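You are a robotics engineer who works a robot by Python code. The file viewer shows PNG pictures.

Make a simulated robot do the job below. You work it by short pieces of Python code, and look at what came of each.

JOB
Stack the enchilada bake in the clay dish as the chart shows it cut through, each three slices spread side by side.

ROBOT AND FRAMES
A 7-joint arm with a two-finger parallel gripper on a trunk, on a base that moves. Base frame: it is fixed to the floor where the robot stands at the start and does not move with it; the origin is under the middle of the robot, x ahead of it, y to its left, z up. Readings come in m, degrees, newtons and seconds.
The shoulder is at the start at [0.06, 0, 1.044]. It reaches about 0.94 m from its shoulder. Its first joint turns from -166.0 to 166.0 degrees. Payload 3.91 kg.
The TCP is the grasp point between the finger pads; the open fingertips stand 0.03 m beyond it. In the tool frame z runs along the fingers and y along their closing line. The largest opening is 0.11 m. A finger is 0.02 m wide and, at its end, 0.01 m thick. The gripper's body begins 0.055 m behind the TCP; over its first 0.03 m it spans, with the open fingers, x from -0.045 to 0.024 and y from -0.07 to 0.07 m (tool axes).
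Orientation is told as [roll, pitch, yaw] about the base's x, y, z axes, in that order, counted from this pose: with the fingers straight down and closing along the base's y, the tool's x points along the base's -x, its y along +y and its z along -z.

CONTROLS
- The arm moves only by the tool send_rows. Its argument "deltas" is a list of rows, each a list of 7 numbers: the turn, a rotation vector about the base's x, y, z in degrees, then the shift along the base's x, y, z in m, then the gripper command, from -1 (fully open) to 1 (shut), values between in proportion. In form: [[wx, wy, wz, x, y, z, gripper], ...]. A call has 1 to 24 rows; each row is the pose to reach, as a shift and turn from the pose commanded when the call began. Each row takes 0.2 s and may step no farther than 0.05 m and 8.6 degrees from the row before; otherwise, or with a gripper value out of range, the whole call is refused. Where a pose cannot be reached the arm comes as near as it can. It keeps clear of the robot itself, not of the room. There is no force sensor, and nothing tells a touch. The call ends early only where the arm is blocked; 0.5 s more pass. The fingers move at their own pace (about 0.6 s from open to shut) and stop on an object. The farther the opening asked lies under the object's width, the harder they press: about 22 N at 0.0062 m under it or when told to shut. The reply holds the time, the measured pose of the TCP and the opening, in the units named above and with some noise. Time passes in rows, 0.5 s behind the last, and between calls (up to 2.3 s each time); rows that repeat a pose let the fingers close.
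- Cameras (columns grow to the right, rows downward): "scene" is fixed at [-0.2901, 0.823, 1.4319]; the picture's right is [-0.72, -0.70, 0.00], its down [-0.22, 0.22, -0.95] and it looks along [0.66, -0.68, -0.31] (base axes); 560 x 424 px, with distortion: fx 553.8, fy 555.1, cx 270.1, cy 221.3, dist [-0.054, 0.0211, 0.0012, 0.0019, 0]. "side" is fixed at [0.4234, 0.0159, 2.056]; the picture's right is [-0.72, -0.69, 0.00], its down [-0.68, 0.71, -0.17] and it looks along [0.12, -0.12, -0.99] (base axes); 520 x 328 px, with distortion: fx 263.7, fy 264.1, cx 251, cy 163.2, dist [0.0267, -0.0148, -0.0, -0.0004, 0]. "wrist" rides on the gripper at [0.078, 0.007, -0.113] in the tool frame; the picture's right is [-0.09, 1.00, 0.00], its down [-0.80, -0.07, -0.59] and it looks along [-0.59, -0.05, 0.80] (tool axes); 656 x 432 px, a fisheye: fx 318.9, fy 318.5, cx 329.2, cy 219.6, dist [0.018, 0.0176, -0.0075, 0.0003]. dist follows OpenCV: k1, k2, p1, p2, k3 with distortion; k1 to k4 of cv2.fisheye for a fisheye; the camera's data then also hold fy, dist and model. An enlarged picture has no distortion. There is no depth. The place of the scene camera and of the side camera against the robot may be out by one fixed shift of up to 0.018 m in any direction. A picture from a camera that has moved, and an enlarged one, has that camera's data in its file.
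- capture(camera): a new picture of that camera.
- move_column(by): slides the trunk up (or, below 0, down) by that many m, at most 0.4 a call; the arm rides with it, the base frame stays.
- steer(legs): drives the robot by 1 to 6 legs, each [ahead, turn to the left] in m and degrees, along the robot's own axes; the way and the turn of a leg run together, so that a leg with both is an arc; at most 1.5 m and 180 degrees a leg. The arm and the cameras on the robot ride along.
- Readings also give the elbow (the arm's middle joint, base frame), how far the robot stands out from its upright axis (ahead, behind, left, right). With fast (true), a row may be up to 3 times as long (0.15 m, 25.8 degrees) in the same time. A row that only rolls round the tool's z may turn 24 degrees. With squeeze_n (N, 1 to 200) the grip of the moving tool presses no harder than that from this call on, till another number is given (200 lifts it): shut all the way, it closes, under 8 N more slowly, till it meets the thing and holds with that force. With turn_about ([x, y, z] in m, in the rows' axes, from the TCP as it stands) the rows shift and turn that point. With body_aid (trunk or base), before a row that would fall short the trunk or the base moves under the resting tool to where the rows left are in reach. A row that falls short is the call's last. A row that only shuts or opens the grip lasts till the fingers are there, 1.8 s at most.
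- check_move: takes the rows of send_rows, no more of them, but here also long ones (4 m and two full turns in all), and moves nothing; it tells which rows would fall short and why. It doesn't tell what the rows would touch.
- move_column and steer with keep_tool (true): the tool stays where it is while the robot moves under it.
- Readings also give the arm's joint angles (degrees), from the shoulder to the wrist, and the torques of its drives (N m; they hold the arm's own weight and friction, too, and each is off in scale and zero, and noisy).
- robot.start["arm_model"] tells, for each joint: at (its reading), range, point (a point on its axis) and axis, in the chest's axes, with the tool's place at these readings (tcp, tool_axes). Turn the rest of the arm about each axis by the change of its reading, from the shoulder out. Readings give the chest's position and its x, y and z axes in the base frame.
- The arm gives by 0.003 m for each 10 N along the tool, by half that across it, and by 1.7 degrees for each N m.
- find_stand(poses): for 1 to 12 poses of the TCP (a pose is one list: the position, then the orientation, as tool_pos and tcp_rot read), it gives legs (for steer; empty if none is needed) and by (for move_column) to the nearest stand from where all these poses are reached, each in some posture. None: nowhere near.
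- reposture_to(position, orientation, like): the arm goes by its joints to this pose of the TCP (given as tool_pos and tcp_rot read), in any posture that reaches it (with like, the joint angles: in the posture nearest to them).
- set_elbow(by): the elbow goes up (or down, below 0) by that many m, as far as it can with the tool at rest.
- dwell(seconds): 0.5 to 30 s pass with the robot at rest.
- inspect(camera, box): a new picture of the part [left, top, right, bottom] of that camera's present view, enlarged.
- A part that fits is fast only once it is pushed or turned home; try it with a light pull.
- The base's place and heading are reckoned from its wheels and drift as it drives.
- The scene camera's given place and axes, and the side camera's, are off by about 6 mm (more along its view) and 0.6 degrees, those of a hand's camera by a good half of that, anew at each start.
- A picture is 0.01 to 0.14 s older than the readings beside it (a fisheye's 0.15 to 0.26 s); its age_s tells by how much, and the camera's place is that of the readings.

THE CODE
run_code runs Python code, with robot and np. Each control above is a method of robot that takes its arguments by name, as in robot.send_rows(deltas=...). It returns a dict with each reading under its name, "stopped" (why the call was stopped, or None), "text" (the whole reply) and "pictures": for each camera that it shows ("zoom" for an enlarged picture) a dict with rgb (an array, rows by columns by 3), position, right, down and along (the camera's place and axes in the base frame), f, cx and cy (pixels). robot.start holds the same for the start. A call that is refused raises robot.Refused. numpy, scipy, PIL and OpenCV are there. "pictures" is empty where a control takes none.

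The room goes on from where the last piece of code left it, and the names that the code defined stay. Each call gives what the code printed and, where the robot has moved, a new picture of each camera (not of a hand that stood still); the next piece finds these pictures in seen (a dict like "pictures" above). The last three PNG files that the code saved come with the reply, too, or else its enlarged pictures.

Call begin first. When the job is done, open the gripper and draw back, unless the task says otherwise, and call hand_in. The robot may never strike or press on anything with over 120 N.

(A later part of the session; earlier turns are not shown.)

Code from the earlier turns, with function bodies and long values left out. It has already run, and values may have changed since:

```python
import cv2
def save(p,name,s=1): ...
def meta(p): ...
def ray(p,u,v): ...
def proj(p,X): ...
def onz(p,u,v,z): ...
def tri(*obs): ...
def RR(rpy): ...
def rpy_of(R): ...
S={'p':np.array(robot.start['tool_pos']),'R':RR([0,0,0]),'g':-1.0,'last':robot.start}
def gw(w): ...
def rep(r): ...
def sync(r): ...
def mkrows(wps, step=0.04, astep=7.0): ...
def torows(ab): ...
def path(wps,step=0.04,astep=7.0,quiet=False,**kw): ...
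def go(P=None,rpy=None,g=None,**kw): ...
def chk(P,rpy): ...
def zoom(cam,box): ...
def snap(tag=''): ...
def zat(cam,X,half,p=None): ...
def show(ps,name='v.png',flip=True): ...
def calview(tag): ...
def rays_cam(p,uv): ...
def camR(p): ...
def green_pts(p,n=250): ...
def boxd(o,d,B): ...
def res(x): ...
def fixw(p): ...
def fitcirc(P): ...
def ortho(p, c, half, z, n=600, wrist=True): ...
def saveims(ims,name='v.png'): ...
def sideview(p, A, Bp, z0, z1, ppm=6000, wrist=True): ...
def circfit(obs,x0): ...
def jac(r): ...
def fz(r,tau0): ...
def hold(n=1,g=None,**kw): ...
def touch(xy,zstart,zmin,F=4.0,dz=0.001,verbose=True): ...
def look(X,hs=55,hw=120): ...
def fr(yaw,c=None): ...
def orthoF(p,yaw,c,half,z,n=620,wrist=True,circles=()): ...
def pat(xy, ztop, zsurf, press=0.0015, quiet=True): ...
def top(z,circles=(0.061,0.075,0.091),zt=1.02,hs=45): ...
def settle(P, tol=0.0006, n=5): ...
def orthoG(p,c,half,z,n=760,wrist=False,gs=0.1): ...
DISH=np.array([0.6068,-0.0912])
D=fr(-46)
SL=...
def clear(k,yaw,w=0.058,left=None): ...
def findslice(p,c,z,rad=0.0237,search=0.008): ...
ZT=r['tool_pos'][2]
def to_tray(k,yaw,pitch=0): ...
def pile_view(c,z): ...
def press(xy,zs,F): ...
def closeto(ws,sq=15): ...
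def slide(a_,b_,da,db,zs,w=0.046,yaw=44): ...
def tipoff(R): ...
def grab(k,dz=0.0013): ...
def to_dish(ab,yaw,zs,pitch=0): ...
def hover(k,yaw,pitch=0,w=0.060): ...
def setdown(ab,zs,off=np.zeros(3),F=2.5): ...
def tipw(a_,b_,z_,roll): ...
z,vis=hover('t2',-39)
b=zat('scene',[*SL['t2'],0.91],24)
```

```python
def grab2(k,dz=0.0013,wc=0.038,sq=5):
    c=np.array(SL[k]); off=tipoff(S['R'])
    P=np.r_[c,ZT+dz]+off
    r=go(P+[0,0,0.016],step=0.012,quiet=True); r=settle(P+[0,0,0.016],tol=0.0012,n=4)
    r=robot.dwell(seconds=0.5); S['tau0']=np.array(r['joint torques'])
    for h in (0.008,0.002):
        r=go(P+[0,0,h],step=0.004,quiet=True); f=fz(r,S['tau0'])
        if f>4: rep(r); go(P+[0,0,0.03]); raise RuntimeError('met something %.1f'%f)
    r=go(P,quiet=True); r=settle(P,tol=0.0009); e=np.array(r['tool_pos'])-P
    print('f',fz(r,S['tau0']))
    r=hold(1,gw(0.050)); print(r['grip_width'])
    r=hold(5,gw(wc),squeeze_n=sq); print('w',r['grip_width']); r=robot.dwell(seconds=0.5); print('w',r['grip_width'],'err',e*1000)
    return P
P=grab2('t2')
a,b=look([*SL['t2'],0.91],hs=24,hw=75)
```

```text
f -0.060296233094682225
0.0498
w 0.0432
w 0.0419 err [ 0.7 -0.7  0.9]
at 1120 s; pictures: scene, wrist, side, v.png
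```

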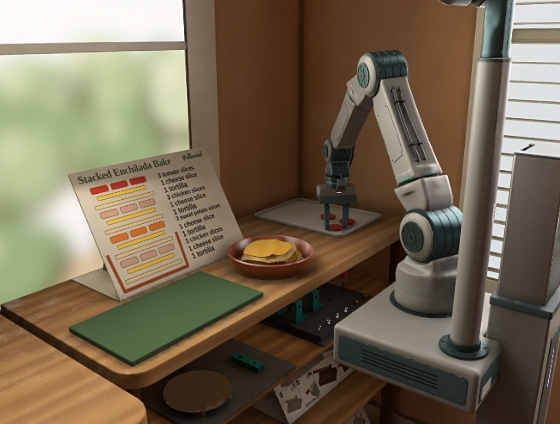

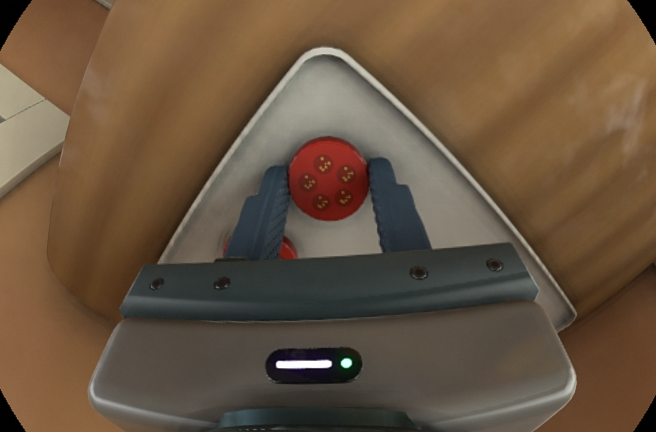

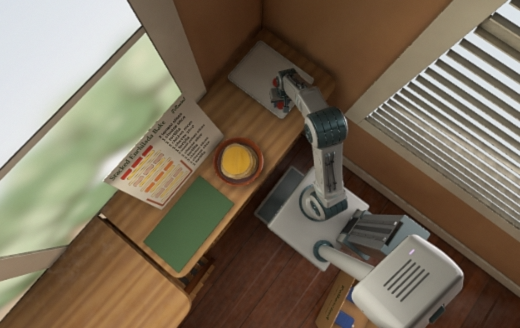

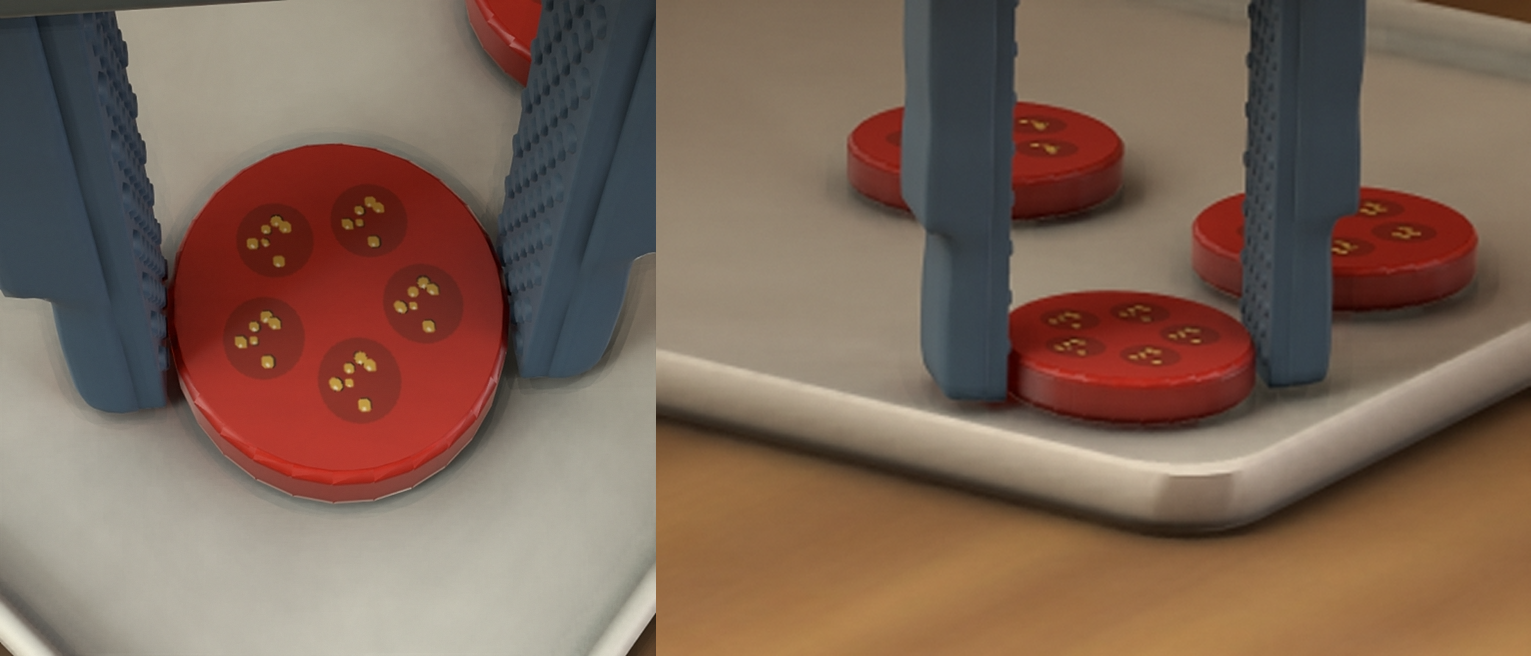

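```python
o1=orthoF(a,-39,SL['t2'],0.04,0.911,circles=(0.0237,))
o2=orthoF(z,-39,SL['t2'],0.04,0.911,circles=(0.0237,))
saveims([o1,o2])
print(S['last']['text'])
```

```text
time_s: 1119.3
tool_pos: [0.6577, -0.421, 0.9352]
tcp_rot: [-0.2, 0.2, -38.8]
grip_width: 0.0432
joint angles: [23.7, 27.1, -10.9, 109.8, 7.1, 44.0, 6.3]
joint torques: [0.11, -15.83, -0.55, -6.71, -0.28, 0.07, 0.22]
elbow: [0.4272, -0.2826, 1.3666]
joints allow a turn about the tool's z of: [210.0, -240.0]
trunk travel left (down, up): [-0.49, 0.12]
robot x, y, heading: [0.175, -0.2178, 6.1]
stands out: [0.519, 0.251, 0.258, 0.312]
chest position: [0.175, -0.2169, 1.0445]
chest axes: [[0.9944, 0.1055, 0.0], [-0.1055, 0.9944, 0.0], [0.0, 0.0, 1.0]]
at 1120 s; pictures: v.png
```

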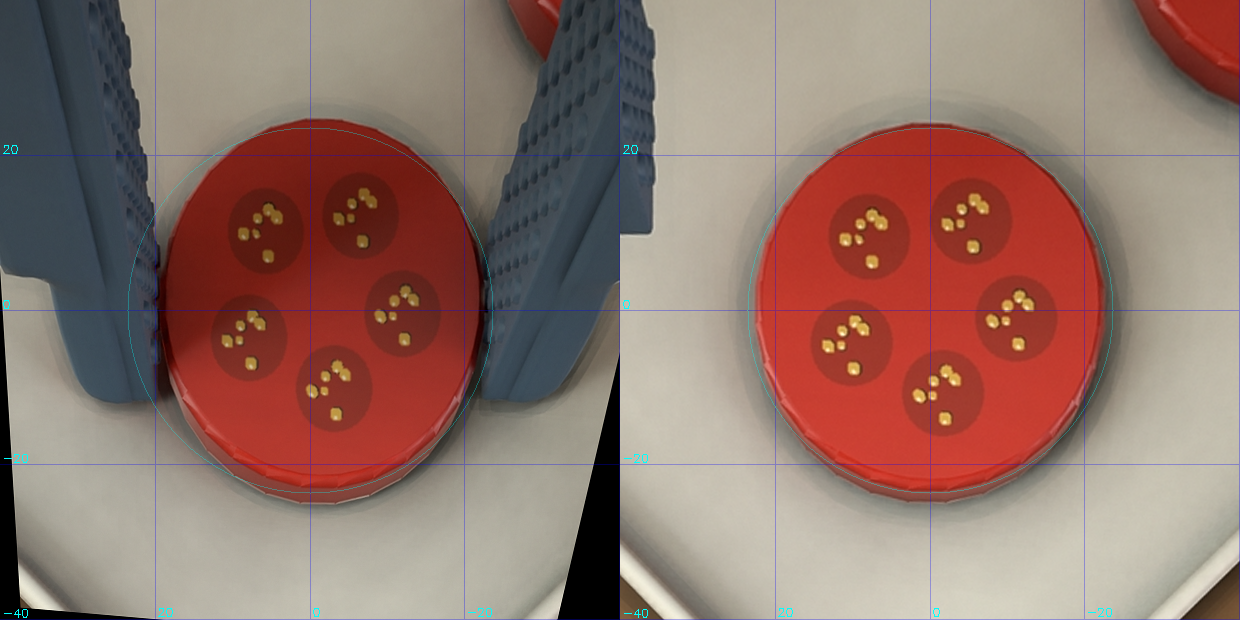

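```python
r=hold(1,gw(0.038),squeeze_n=1.5); print(r['time_s'],r['grip_width'])
r=hold(1,gw(0.038)); print(r['time_s'],r['grip_width'])
r=go(P+[0,0,0.004],step=0.002,quiet=True); print(r['time_s'],r['grip_width'],r['tool_pos'])
a,b=look([*SL['t2'],0.912],hs=24,hw=75)
```

```text
1120.4 0.0411
1120.7 0.0414
1121.4 0.0418 [0.6564, -0.421, 0.9388]
at 1121 s; pictures: scene, wrist, side, v.png
```

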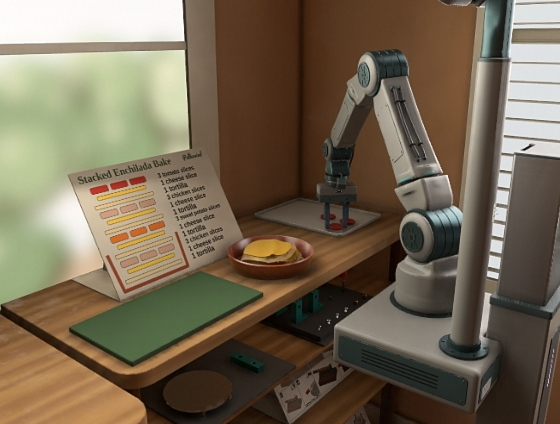

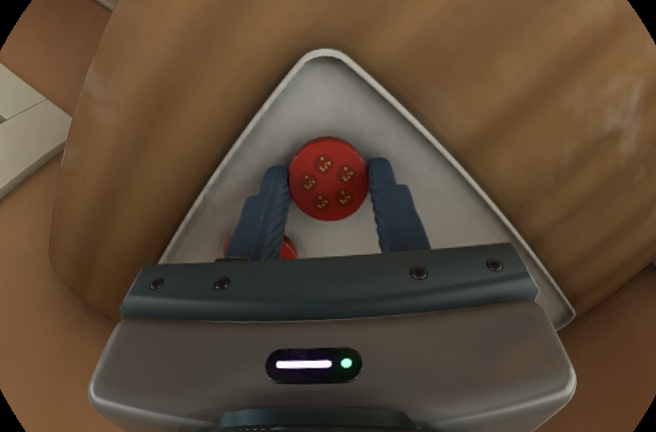

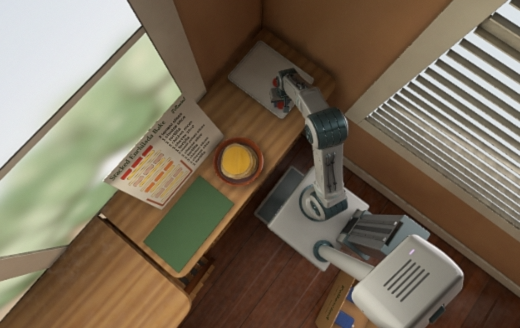

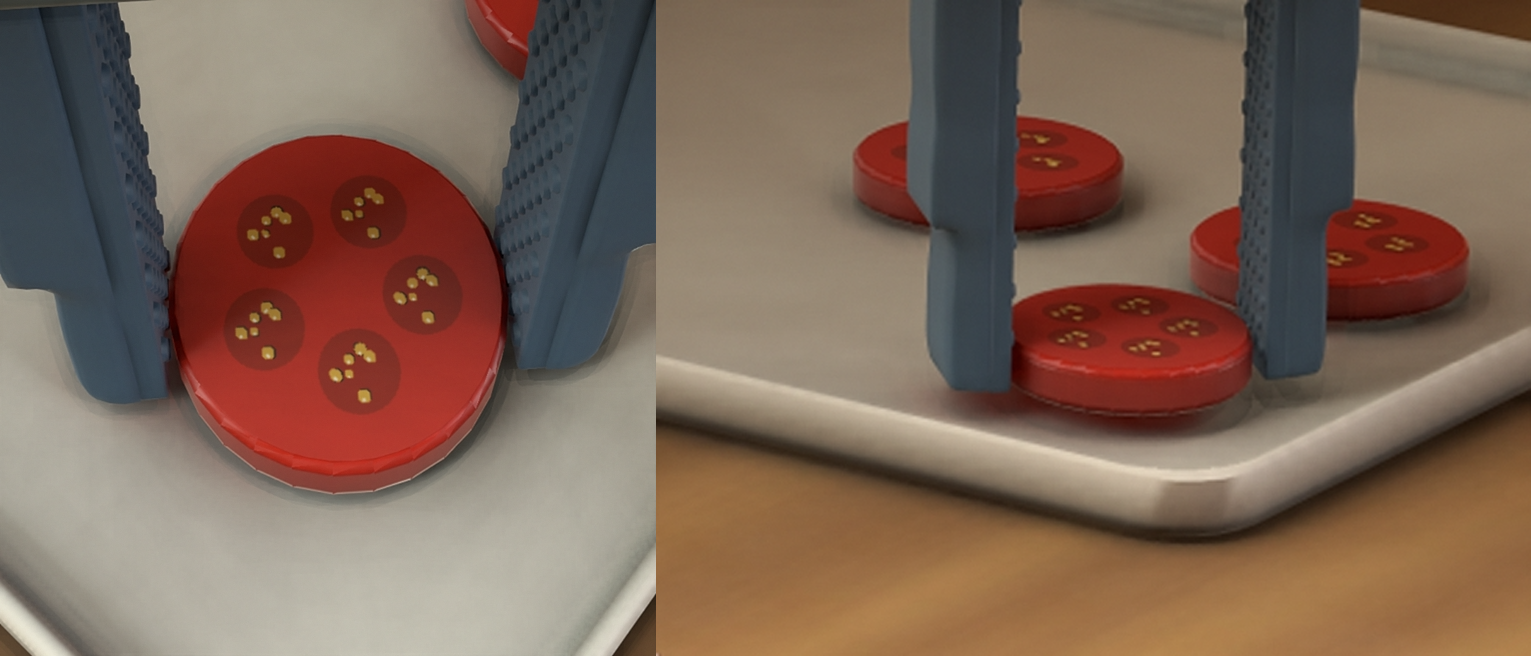

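```python
r=go(P+[0,0,0.010],step=0.003,quiet=True); print(r['time_s'],r['grip_width'],r['tool_pos'])
r=robot.dwell(seconds=1.5); print(r['time_s'],r['grip_width'])
a,b=look([*SL['t2'],0.918],hs=24,hw=75)
```

```text
1122.2 0.0418 [0.6552, -0.4197, 0.9438]
1123.7 0.0418
at 1124 s; pictures: scene, wrist, side, v.png
```

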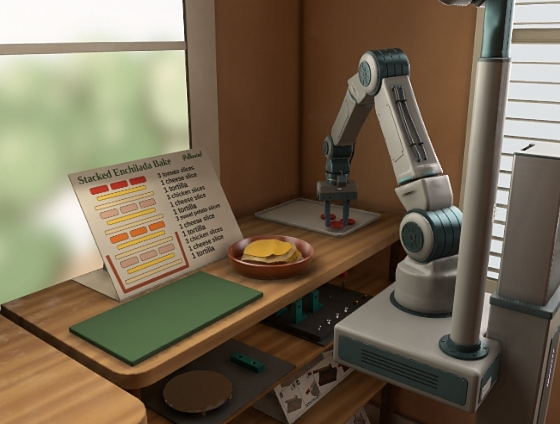

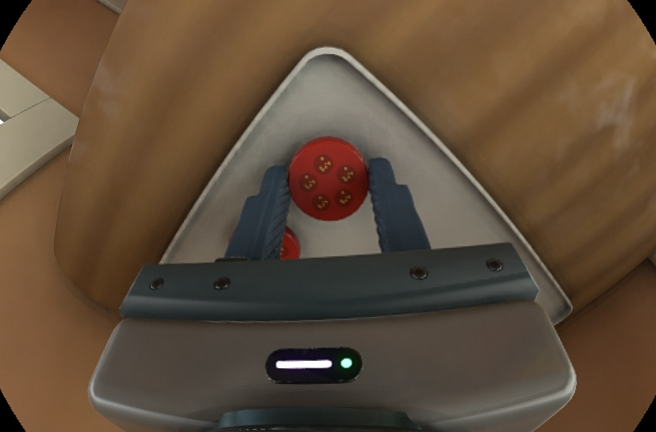

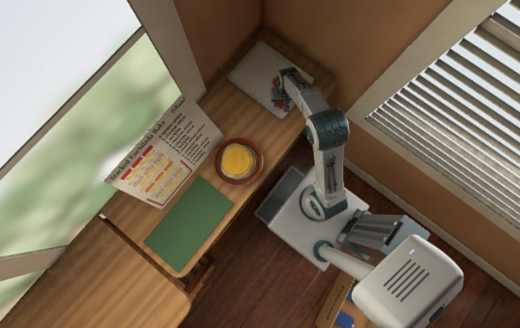

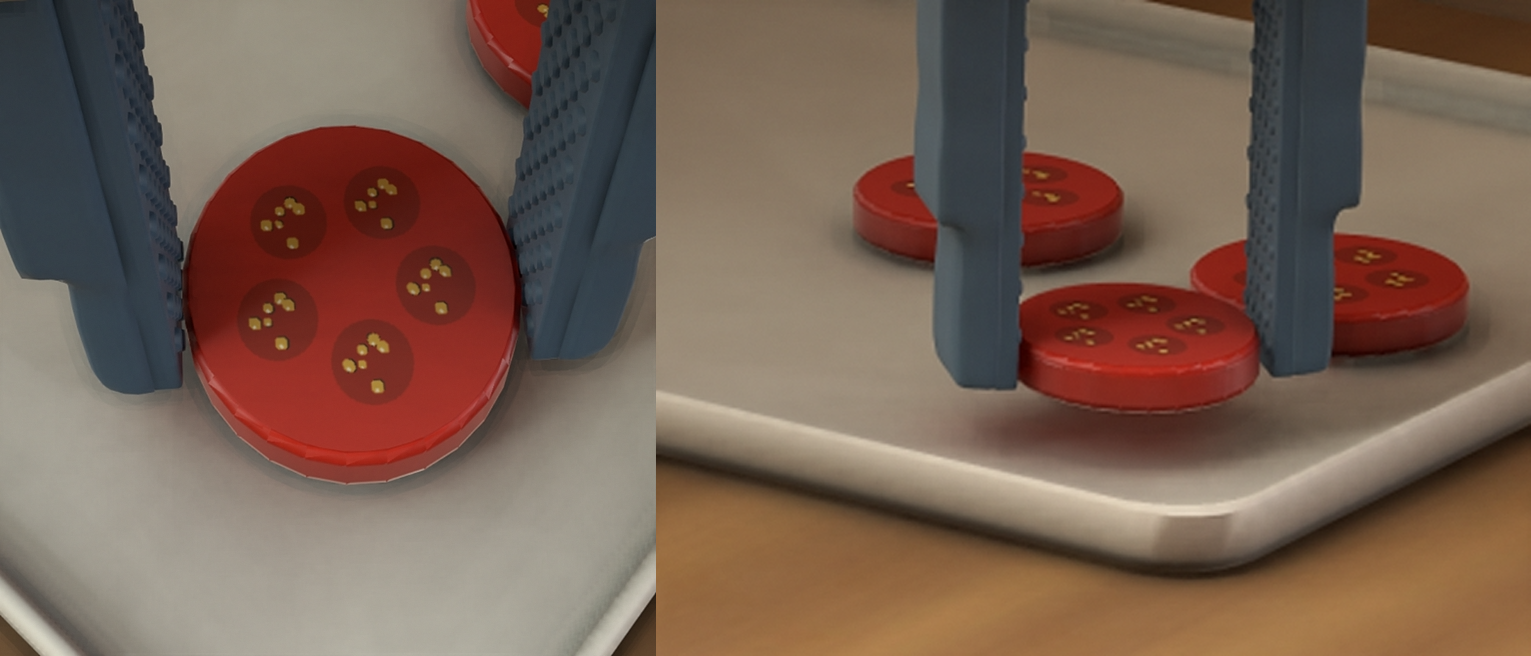

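```python
def to_dish2(ab,yaw,zs):
    p=S['p'].copy(); R=RR([0,0,yaw]); zt=1.025
    path([([p[0],p[1],0.965],None,None,0.007),([p[0]-0.005,p[1]+0.005,1.005],None,None,0.014),([0.635,-0.29,1.025],RR([0,0,(yaw+rpy_of(S['R'])[2])/2]),None,0.024),(D(*ab,zt),R,None,0.024),(D(*ab,zs+0.018),None,None,0.010)],quiet=True,astep=6)
    print('w',S['last']['grip_width'])
to_dish2((-0.024,0.019),-70,0.977)
robot.dwell(seconds=0.5)
a,b=look(D(-0.01,0.01,0.955),hs=45,hw=120)
```

```text
w 0.0418
at 1130 s; pictures: scene, wrist, side, v.png
```

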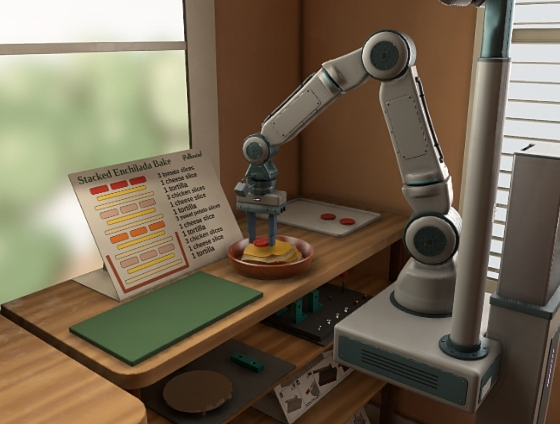

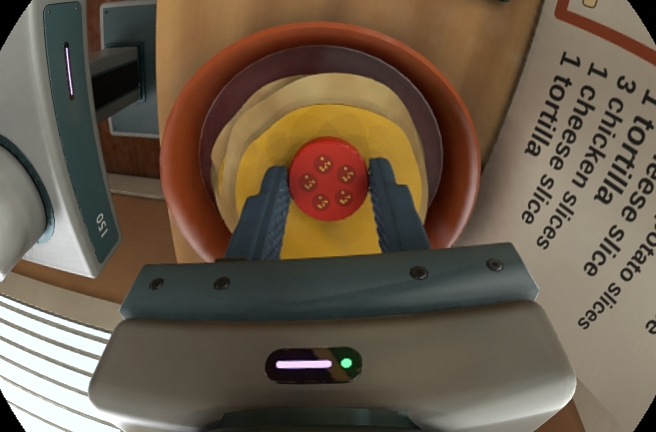

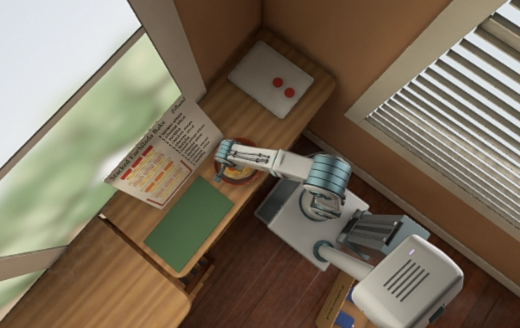

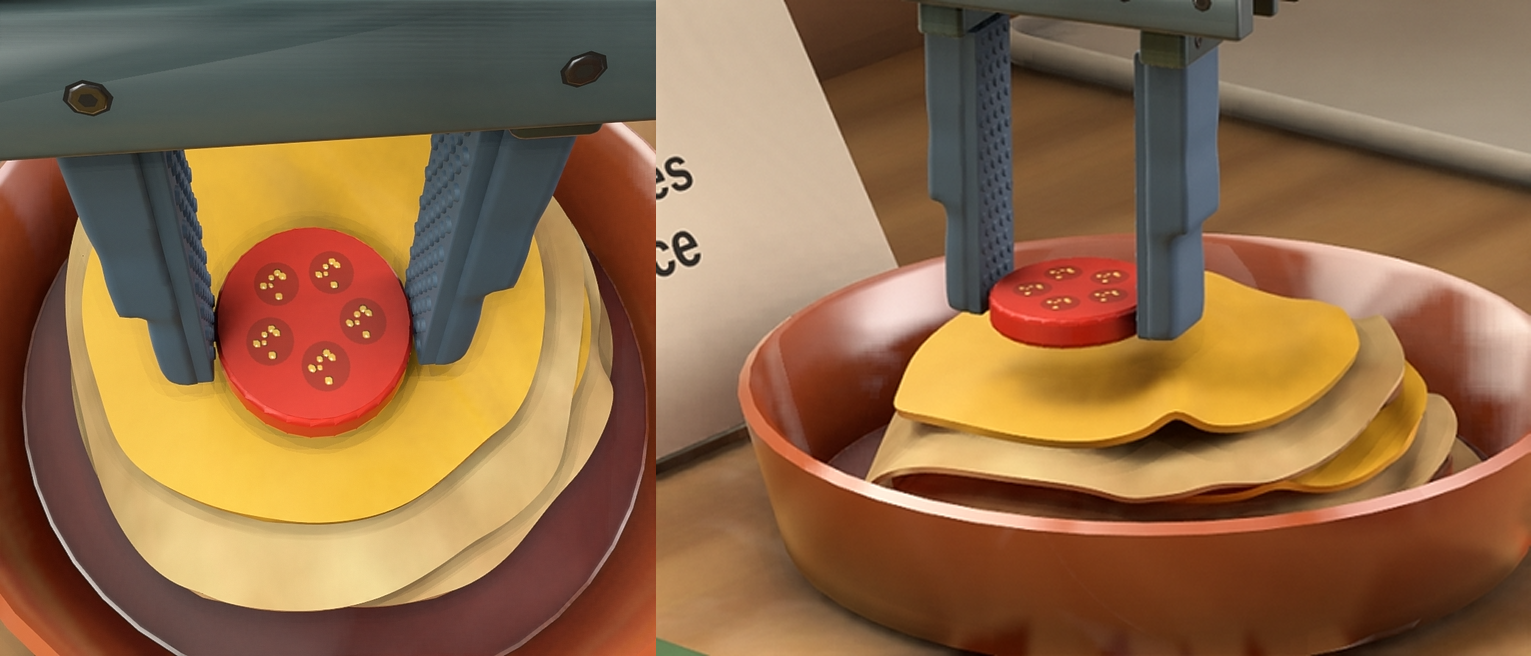

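```python
def setdown2(ab,zs,F=1.8,wo=0.054):
    xy=D(*ab,0)[:2]
    r,f=touch(xy,zs+0.007,zs+0.0005,F=F,verbose=True)
    z=S['p'][2]
    if f>2.5:
        z+=0.001; r=go([*xy,z],quiet=True); print('eased',r['tool_pos'],fz(r,S['tau0']))
    for i in range(5):
        r=hold(2,gw(wo)); print(' w',r['grip_width'])
        if r['grip_width']>wo-0.0012: break
    else: raise RuntimeError('not open')
    go([*xy,z+0.02],step=0.006,quiet=True); go([*xy,1.035],quiet=True)
setdown2((-0.024,0.019),0.977)
a,b=top(0.953,circles=(0.061,),zt=1.05)
```

```text
cmd 0.9830 [0.6033, -0.0612, 0.9832] f 0.7
cmd 0.9820 [0.603, -0.0621, 0.9836] f 0.6
cmd 0.9810 [0.6032, -0.0616, 0.9814] f 1.0
cmd 0.9800 [0.6037, -0.0611, 0.9808] f 1.1
cmd 0.9790 [0.6034, -0.0604, 0.9793] f 0.6
cmd 0.9780 [0.6028, -0.061, 0.9776] f 1.1
cmd 0.9770 [0.6022, -0.0603, 0.9775] f 1.2
 w 0.0536
at 1140 s; pictures: scene, wrist, side, v.png
```

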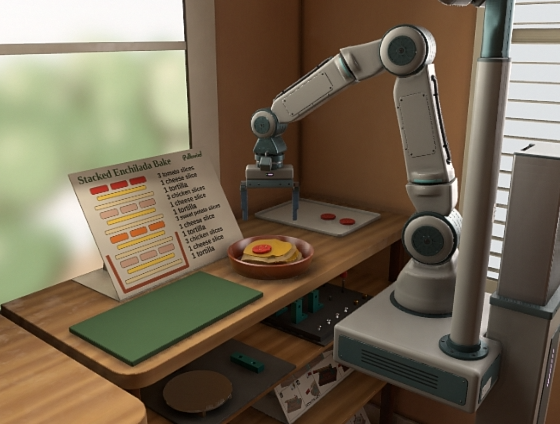

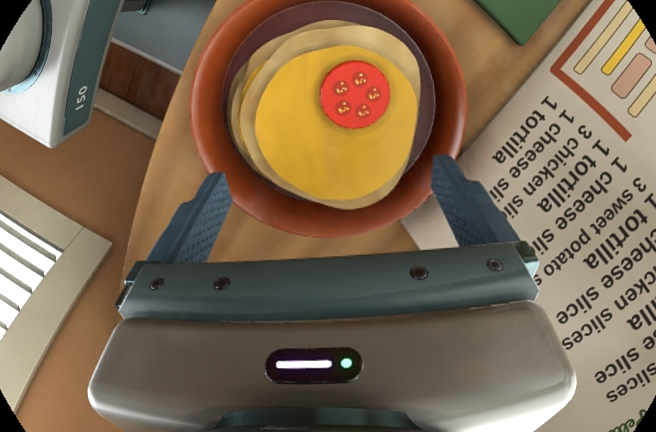

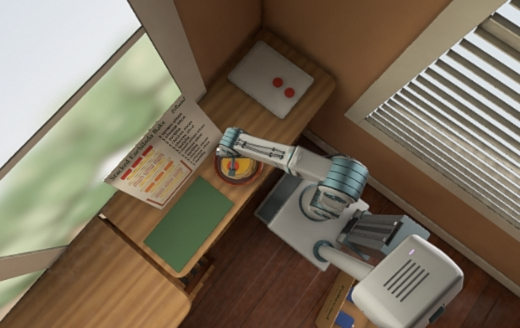

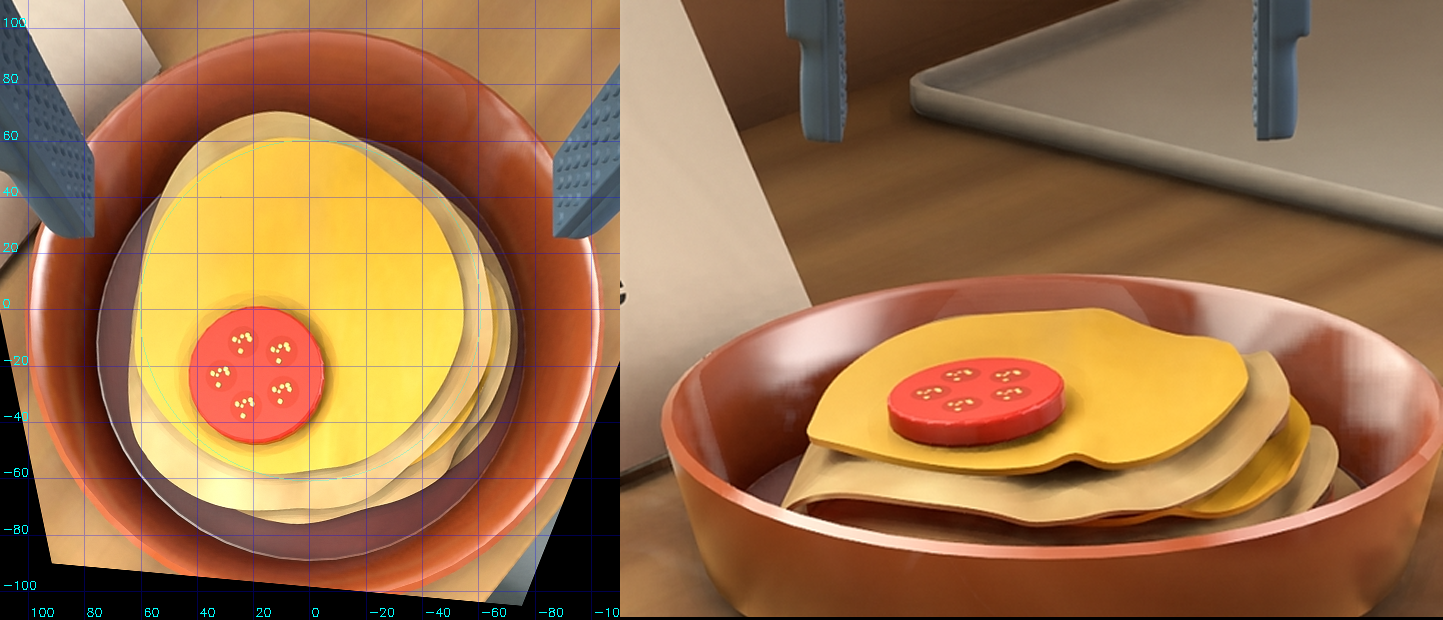

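```python
z,vis=to_tray('t3',-42)
P=grab2('t3',dz=0.0012,wc=0.038,sq=1.5)
r=robot.dwell(seconds=0.7); print(r['grip_width'])
r=go(P+[0,0,0.006],step=0.002,quiet=True); print(r['grip_width'],r['tool_pos'])
r=robot.dwell(seconds=1.0); print(r['grip_width'])
a,b=look([*SL['t3'],0.915],hs=24,hw=75)
```

```text
t3 found [ 0.6668 -0.4921] shift [ 0.4 -0.8] score 0.060
f 0.4455439520882479
0.0497
w 0.0426
w 0.0425 err [-1.2 -1.6  0.6]
0.0425
0.0425 [0.6663, -0.4927, 0.9406]
0.0425
at 1158 s; pictures: scene, wrist, side, v.png
```

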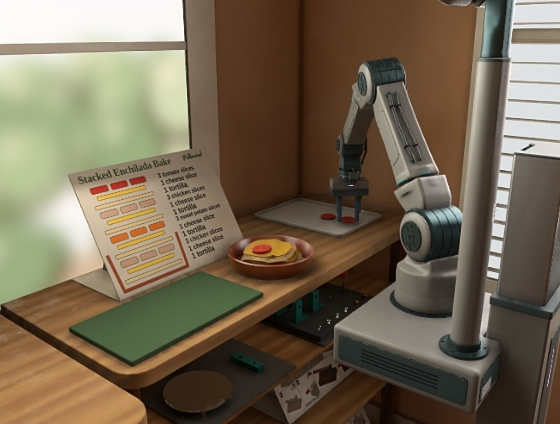

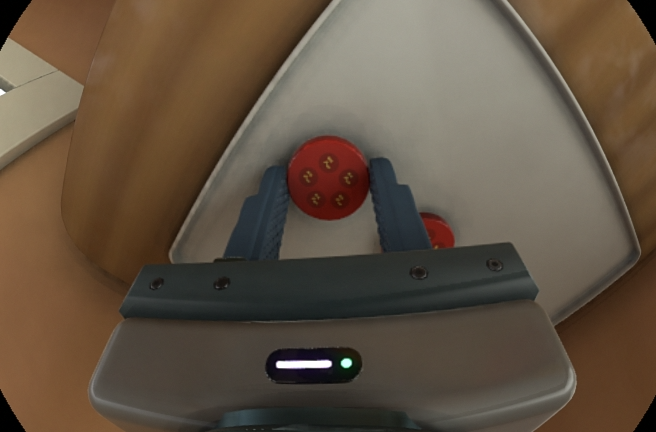

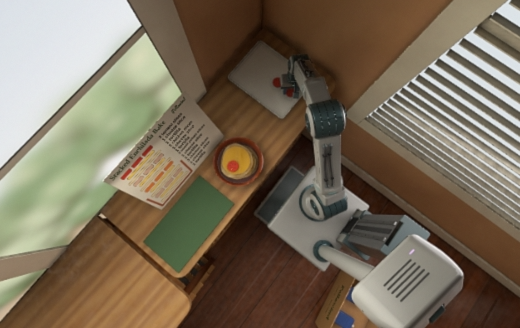

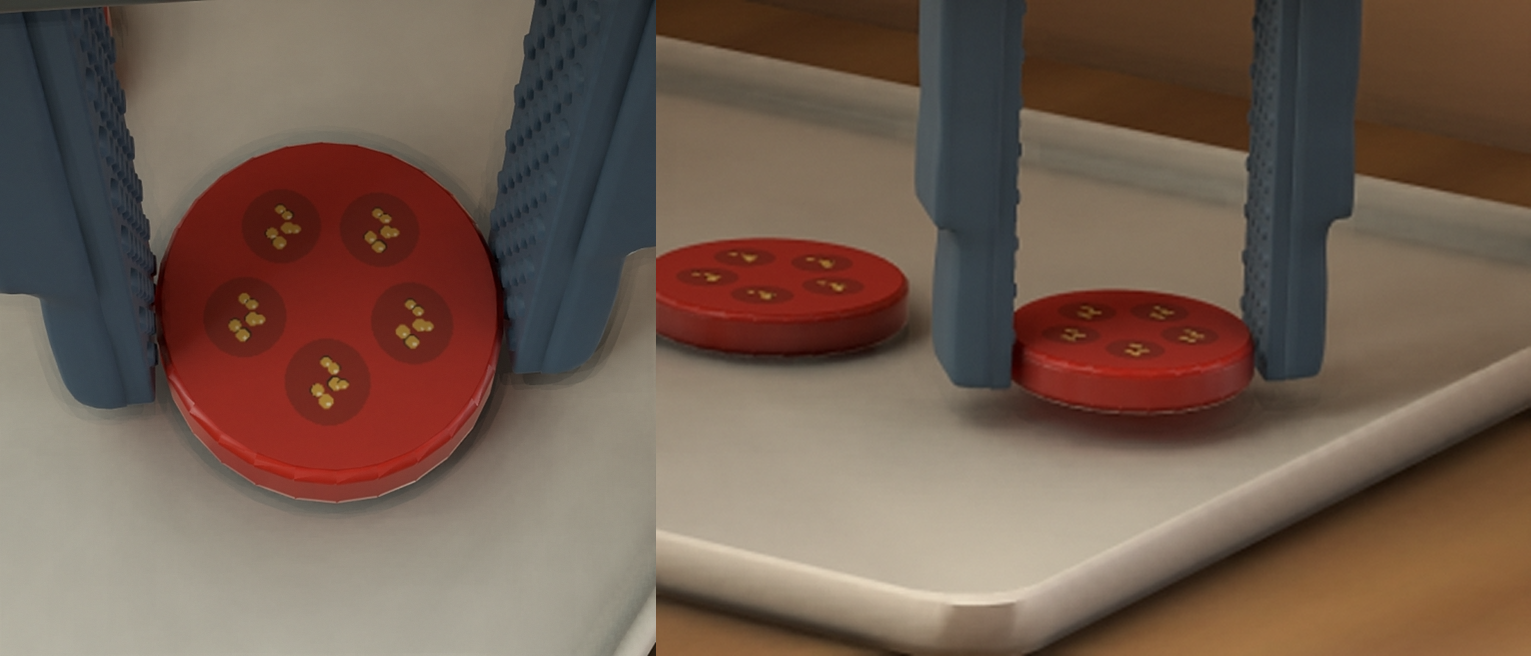

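```python
to_dish2((0.030,0.013),-38,0.977)
assert S['last']['grip_width']>0.041
setdown2((0.030,0.013),0.977)
a,b=top(0.953,circles=(0.061,),zt=1.05)
```

```text
w 0.0425
cmd 0.9830 [0.6354, -0.1044, 0.9821] f 0.3
cmd 0.9820 [0.6361, -0.1039, 0.9813] f 0.8
cmd 0.9810 [0.636, -0.1038, 0.9813] f 0.1
cmd 0.9800 [0.6374, -0.1038, 0.9785] f -0.5
cmd 0.9790 [0.6369, -0.1039, 0.9778] f 0.6
cmd 0.9780 [0.6369, -0.104, 0.9778] f 0.8
cmd 0.9770 [0.6364, -0.104, 0.9768] f 2.0
 w 0.0536
at 1173 s; pictures: scene, wrist, side, v.png
```

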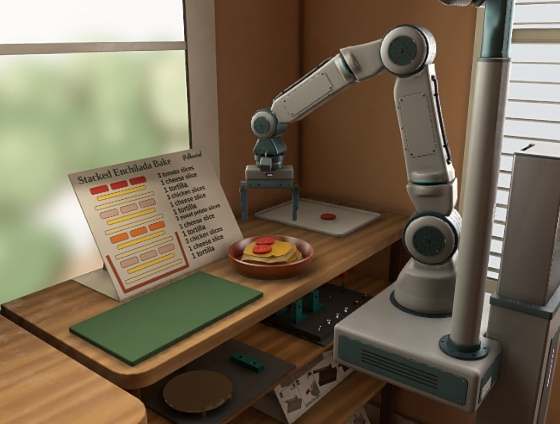

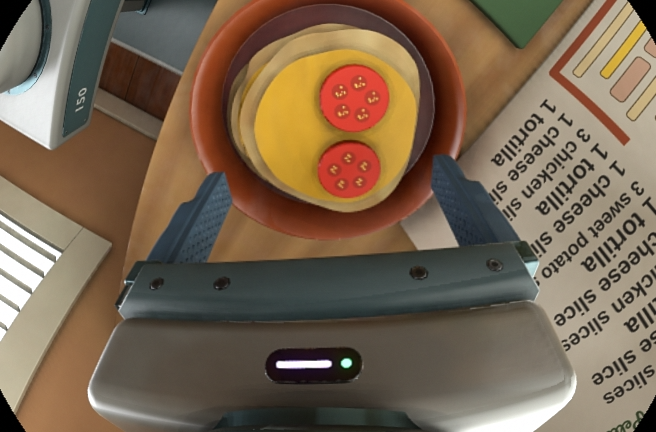

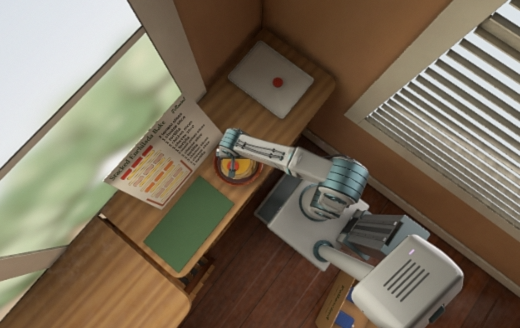

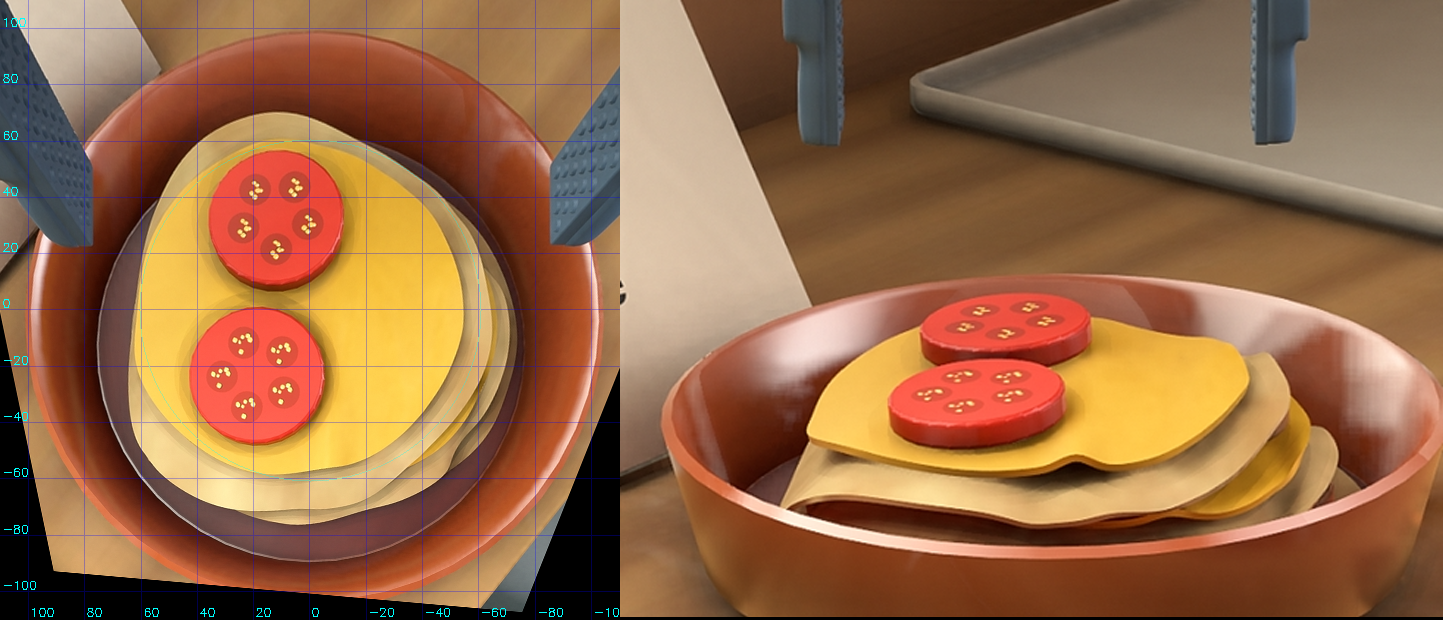

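```python
z,vis=to_tray('t1',-35)
P=grab2('t1',dz=0.0012,wc=0.038,sq=1.5)
r=robot.dwell(seconds=0.7); print(r['grip_width'])
r=go(P+[0,0,0.006],step=0.002,quiet=True); print(r['grip_width'],r['tool_pos'])
r=robot.dwell(seconds=1.0); print(r['grip_width'])
a,b=look([*SL['t1'],0.915],hs=24,hw=75)
```

```text
t1 found [ 0.742  -0.4929] shift [ 1.2 -1.6] score 0.060
f -0.293067066376258
0.0498
w 0.0423
w 0.0422 err [-0.5 -2.1  0.6]
0.0422
0.0422 [0.7413, -0.4946, 0.9413]
0.0422
at 1190 s; pictures: scene, wrist, side, v.png
```

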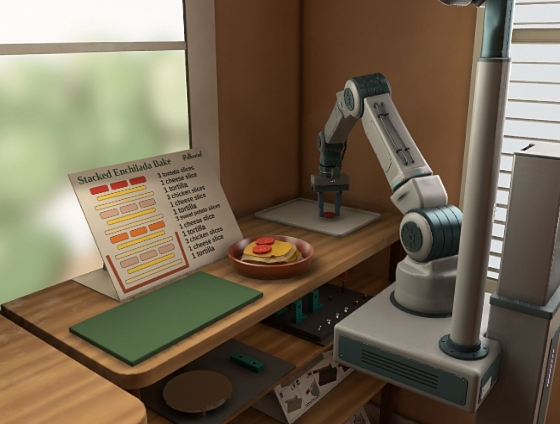

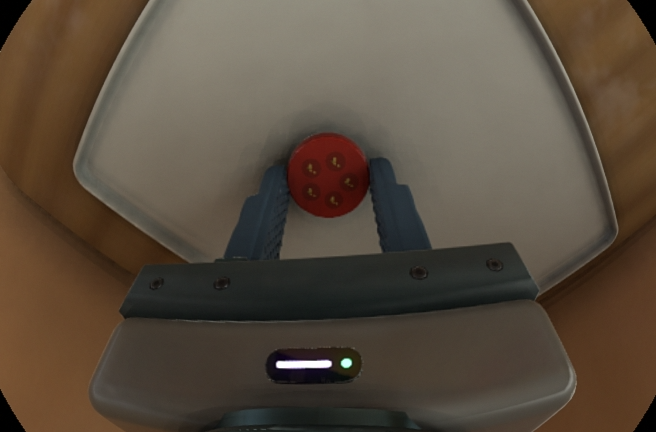

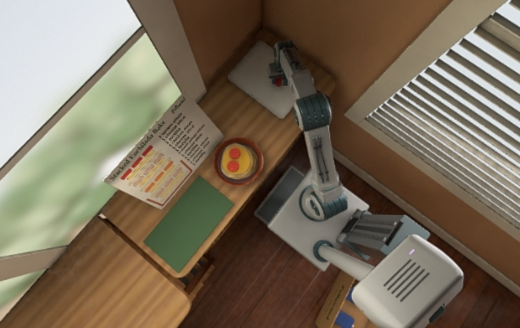

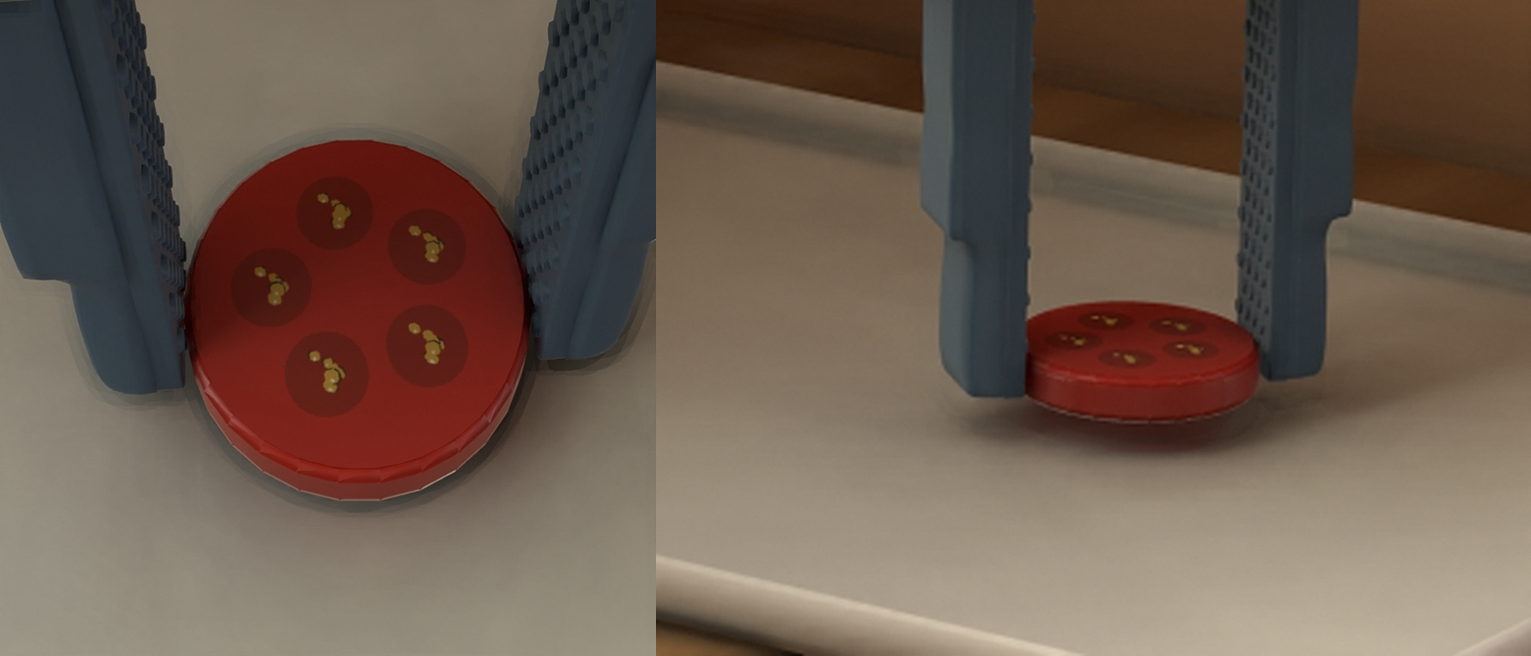

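```python
to_dish2((-0.001,-0.031),38,0.977)
robot.dwell(seconds=0.5)
a,b=look(D(0,-0.015,0.955),hs=45,hw=120)
```

```text
w 0.0422
at 1197 s; pictures: scene, wrist, side, v.png
```

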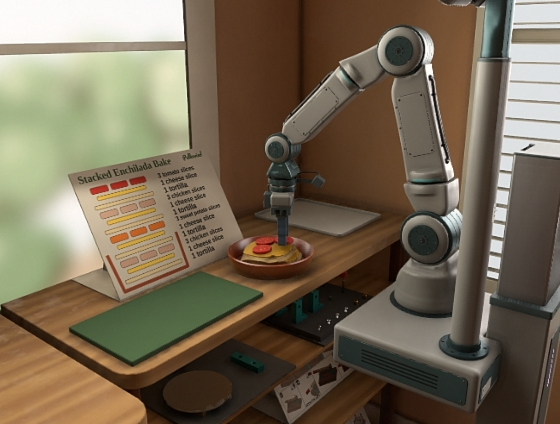

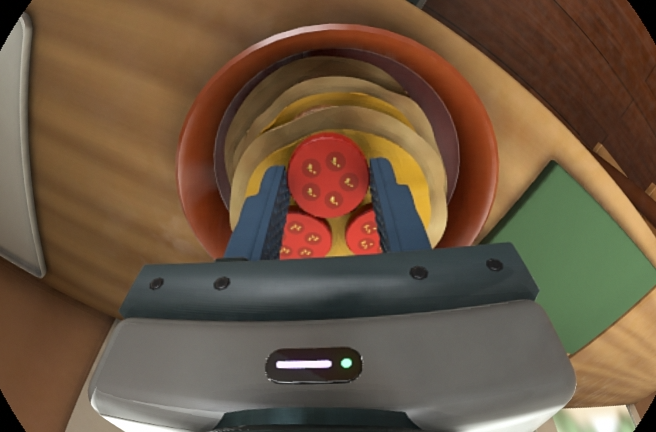

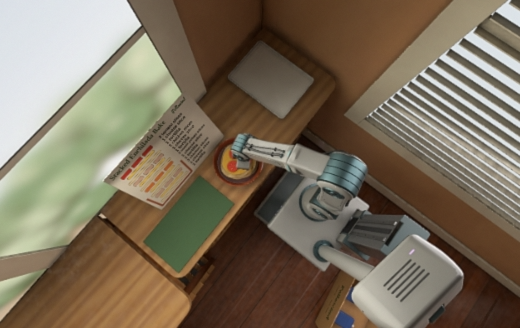

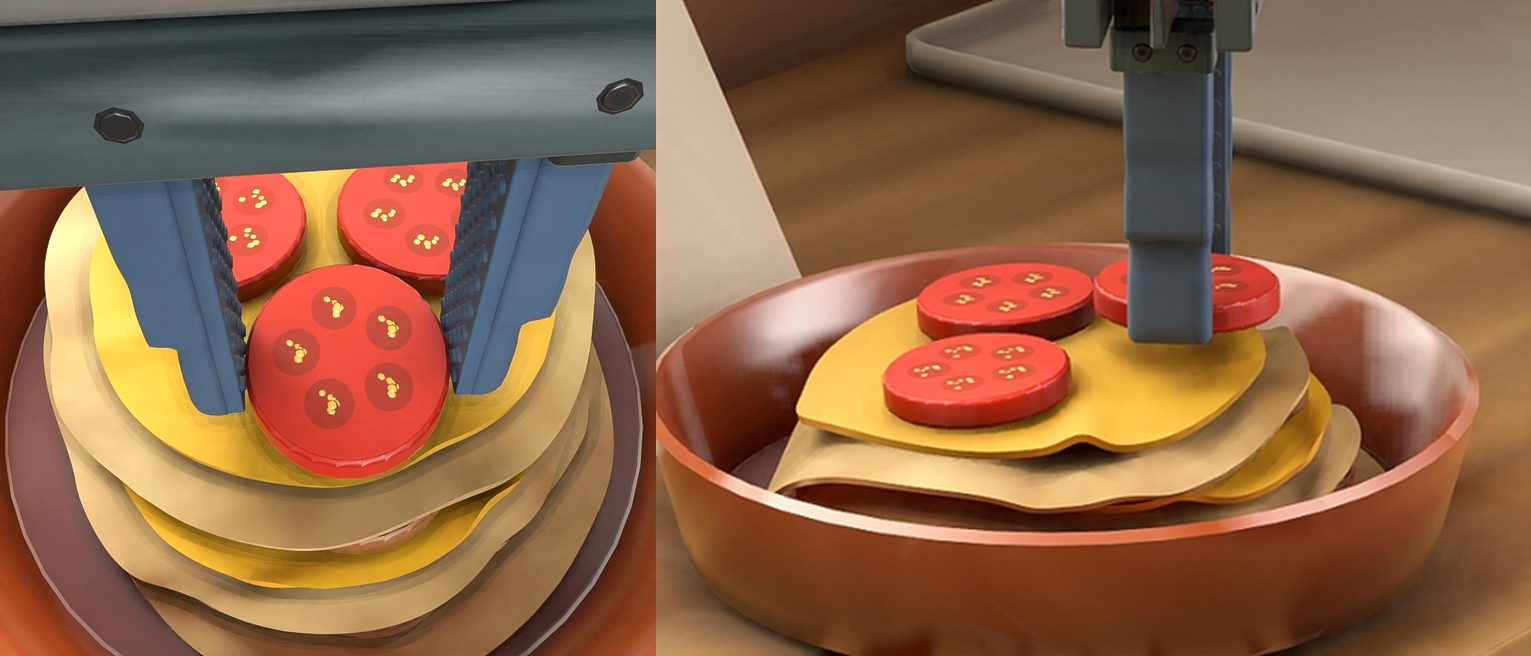

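```python
setdown2((-0.001,-0.029),0.977)
a,b=top(0.953,circles=(0.061,),zt=1.05)
```

```text
cmd 0.9830 [0.5858, -0.1113, 0.9821] f 0.4
cmd 0.9820 [0.5863, -0.1122, 0.9819] f 0.9
cmd 0.9810 [0.5854, -0.1109, 0.9802] f 1.2
cmd 0.9800 [0.5853, -0.1109, 0.9802] f 0.6
cmd 0.9790 [0.5857, -0.1141, 0.9801] f 1.5
cmd 0.9780 [0.5834, -0.112, 0.9779] f 1.5
cmd 0.9770 [0.5851, -0.1119, 0.9779] f 2.5
 w 0.0544
at 1213 s; pictures: scene, wrist, side, v.png
```

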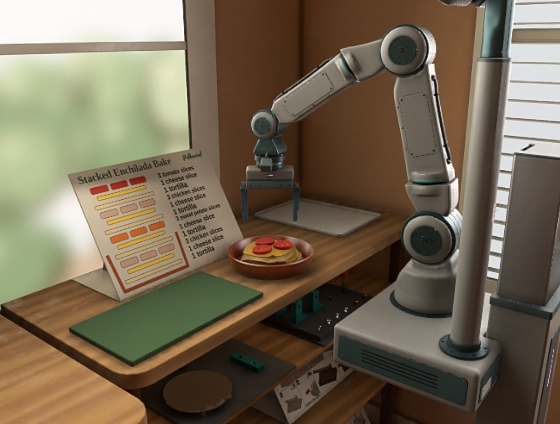

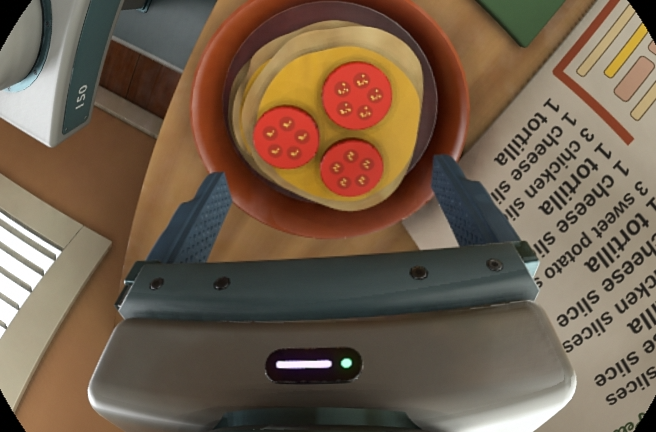

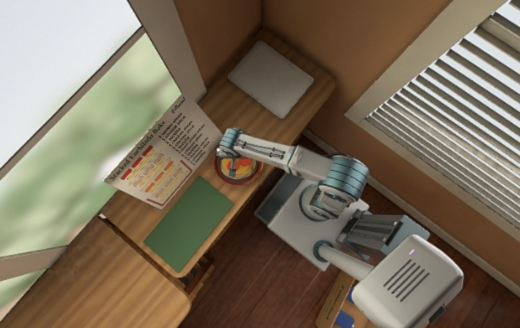

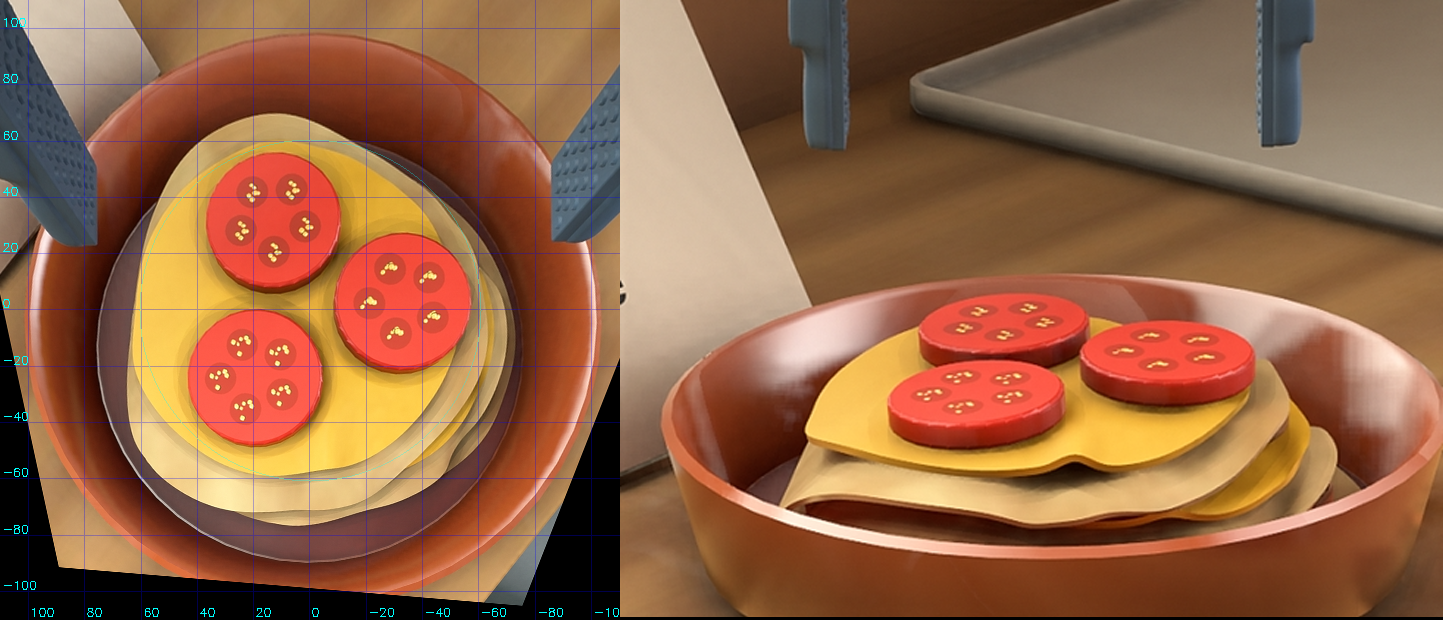

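```python
go(D(0,0,1.12),g=-1,quiet=True,squeeze_n=200)
go([0.52,-0.27,1.17],[0,0,-20])
robot.dwell(seconds=5)
c=robot.inspect(camera='scene',box=[60,140,250,305])['pictures']['zoom']
b=zat('scene',[*DISH,0.955],45)
s=zat('side',[*DISH,0.94],30)
def H(im,h=520): return cv2.resize(im,(int(im.shape[1]*h/im.shape[0]),h),interpolation=cv2.INTER_CUBIC)
saveims([H(c['rgb']),H(b['rgb'])])
print(S['last']['grip_width'])
```

```text
t 1215.7 pos [0.5197, -0.2682, 1.1728] rot [0.1, 0.0, -19.9] w 0.1103 q [1.6, -14.9, -12.6, 118.0, -3.3, 76.6, 12.9]  
0.1103
at 1221 s; pictures: scene, wrist, side, v.png
```

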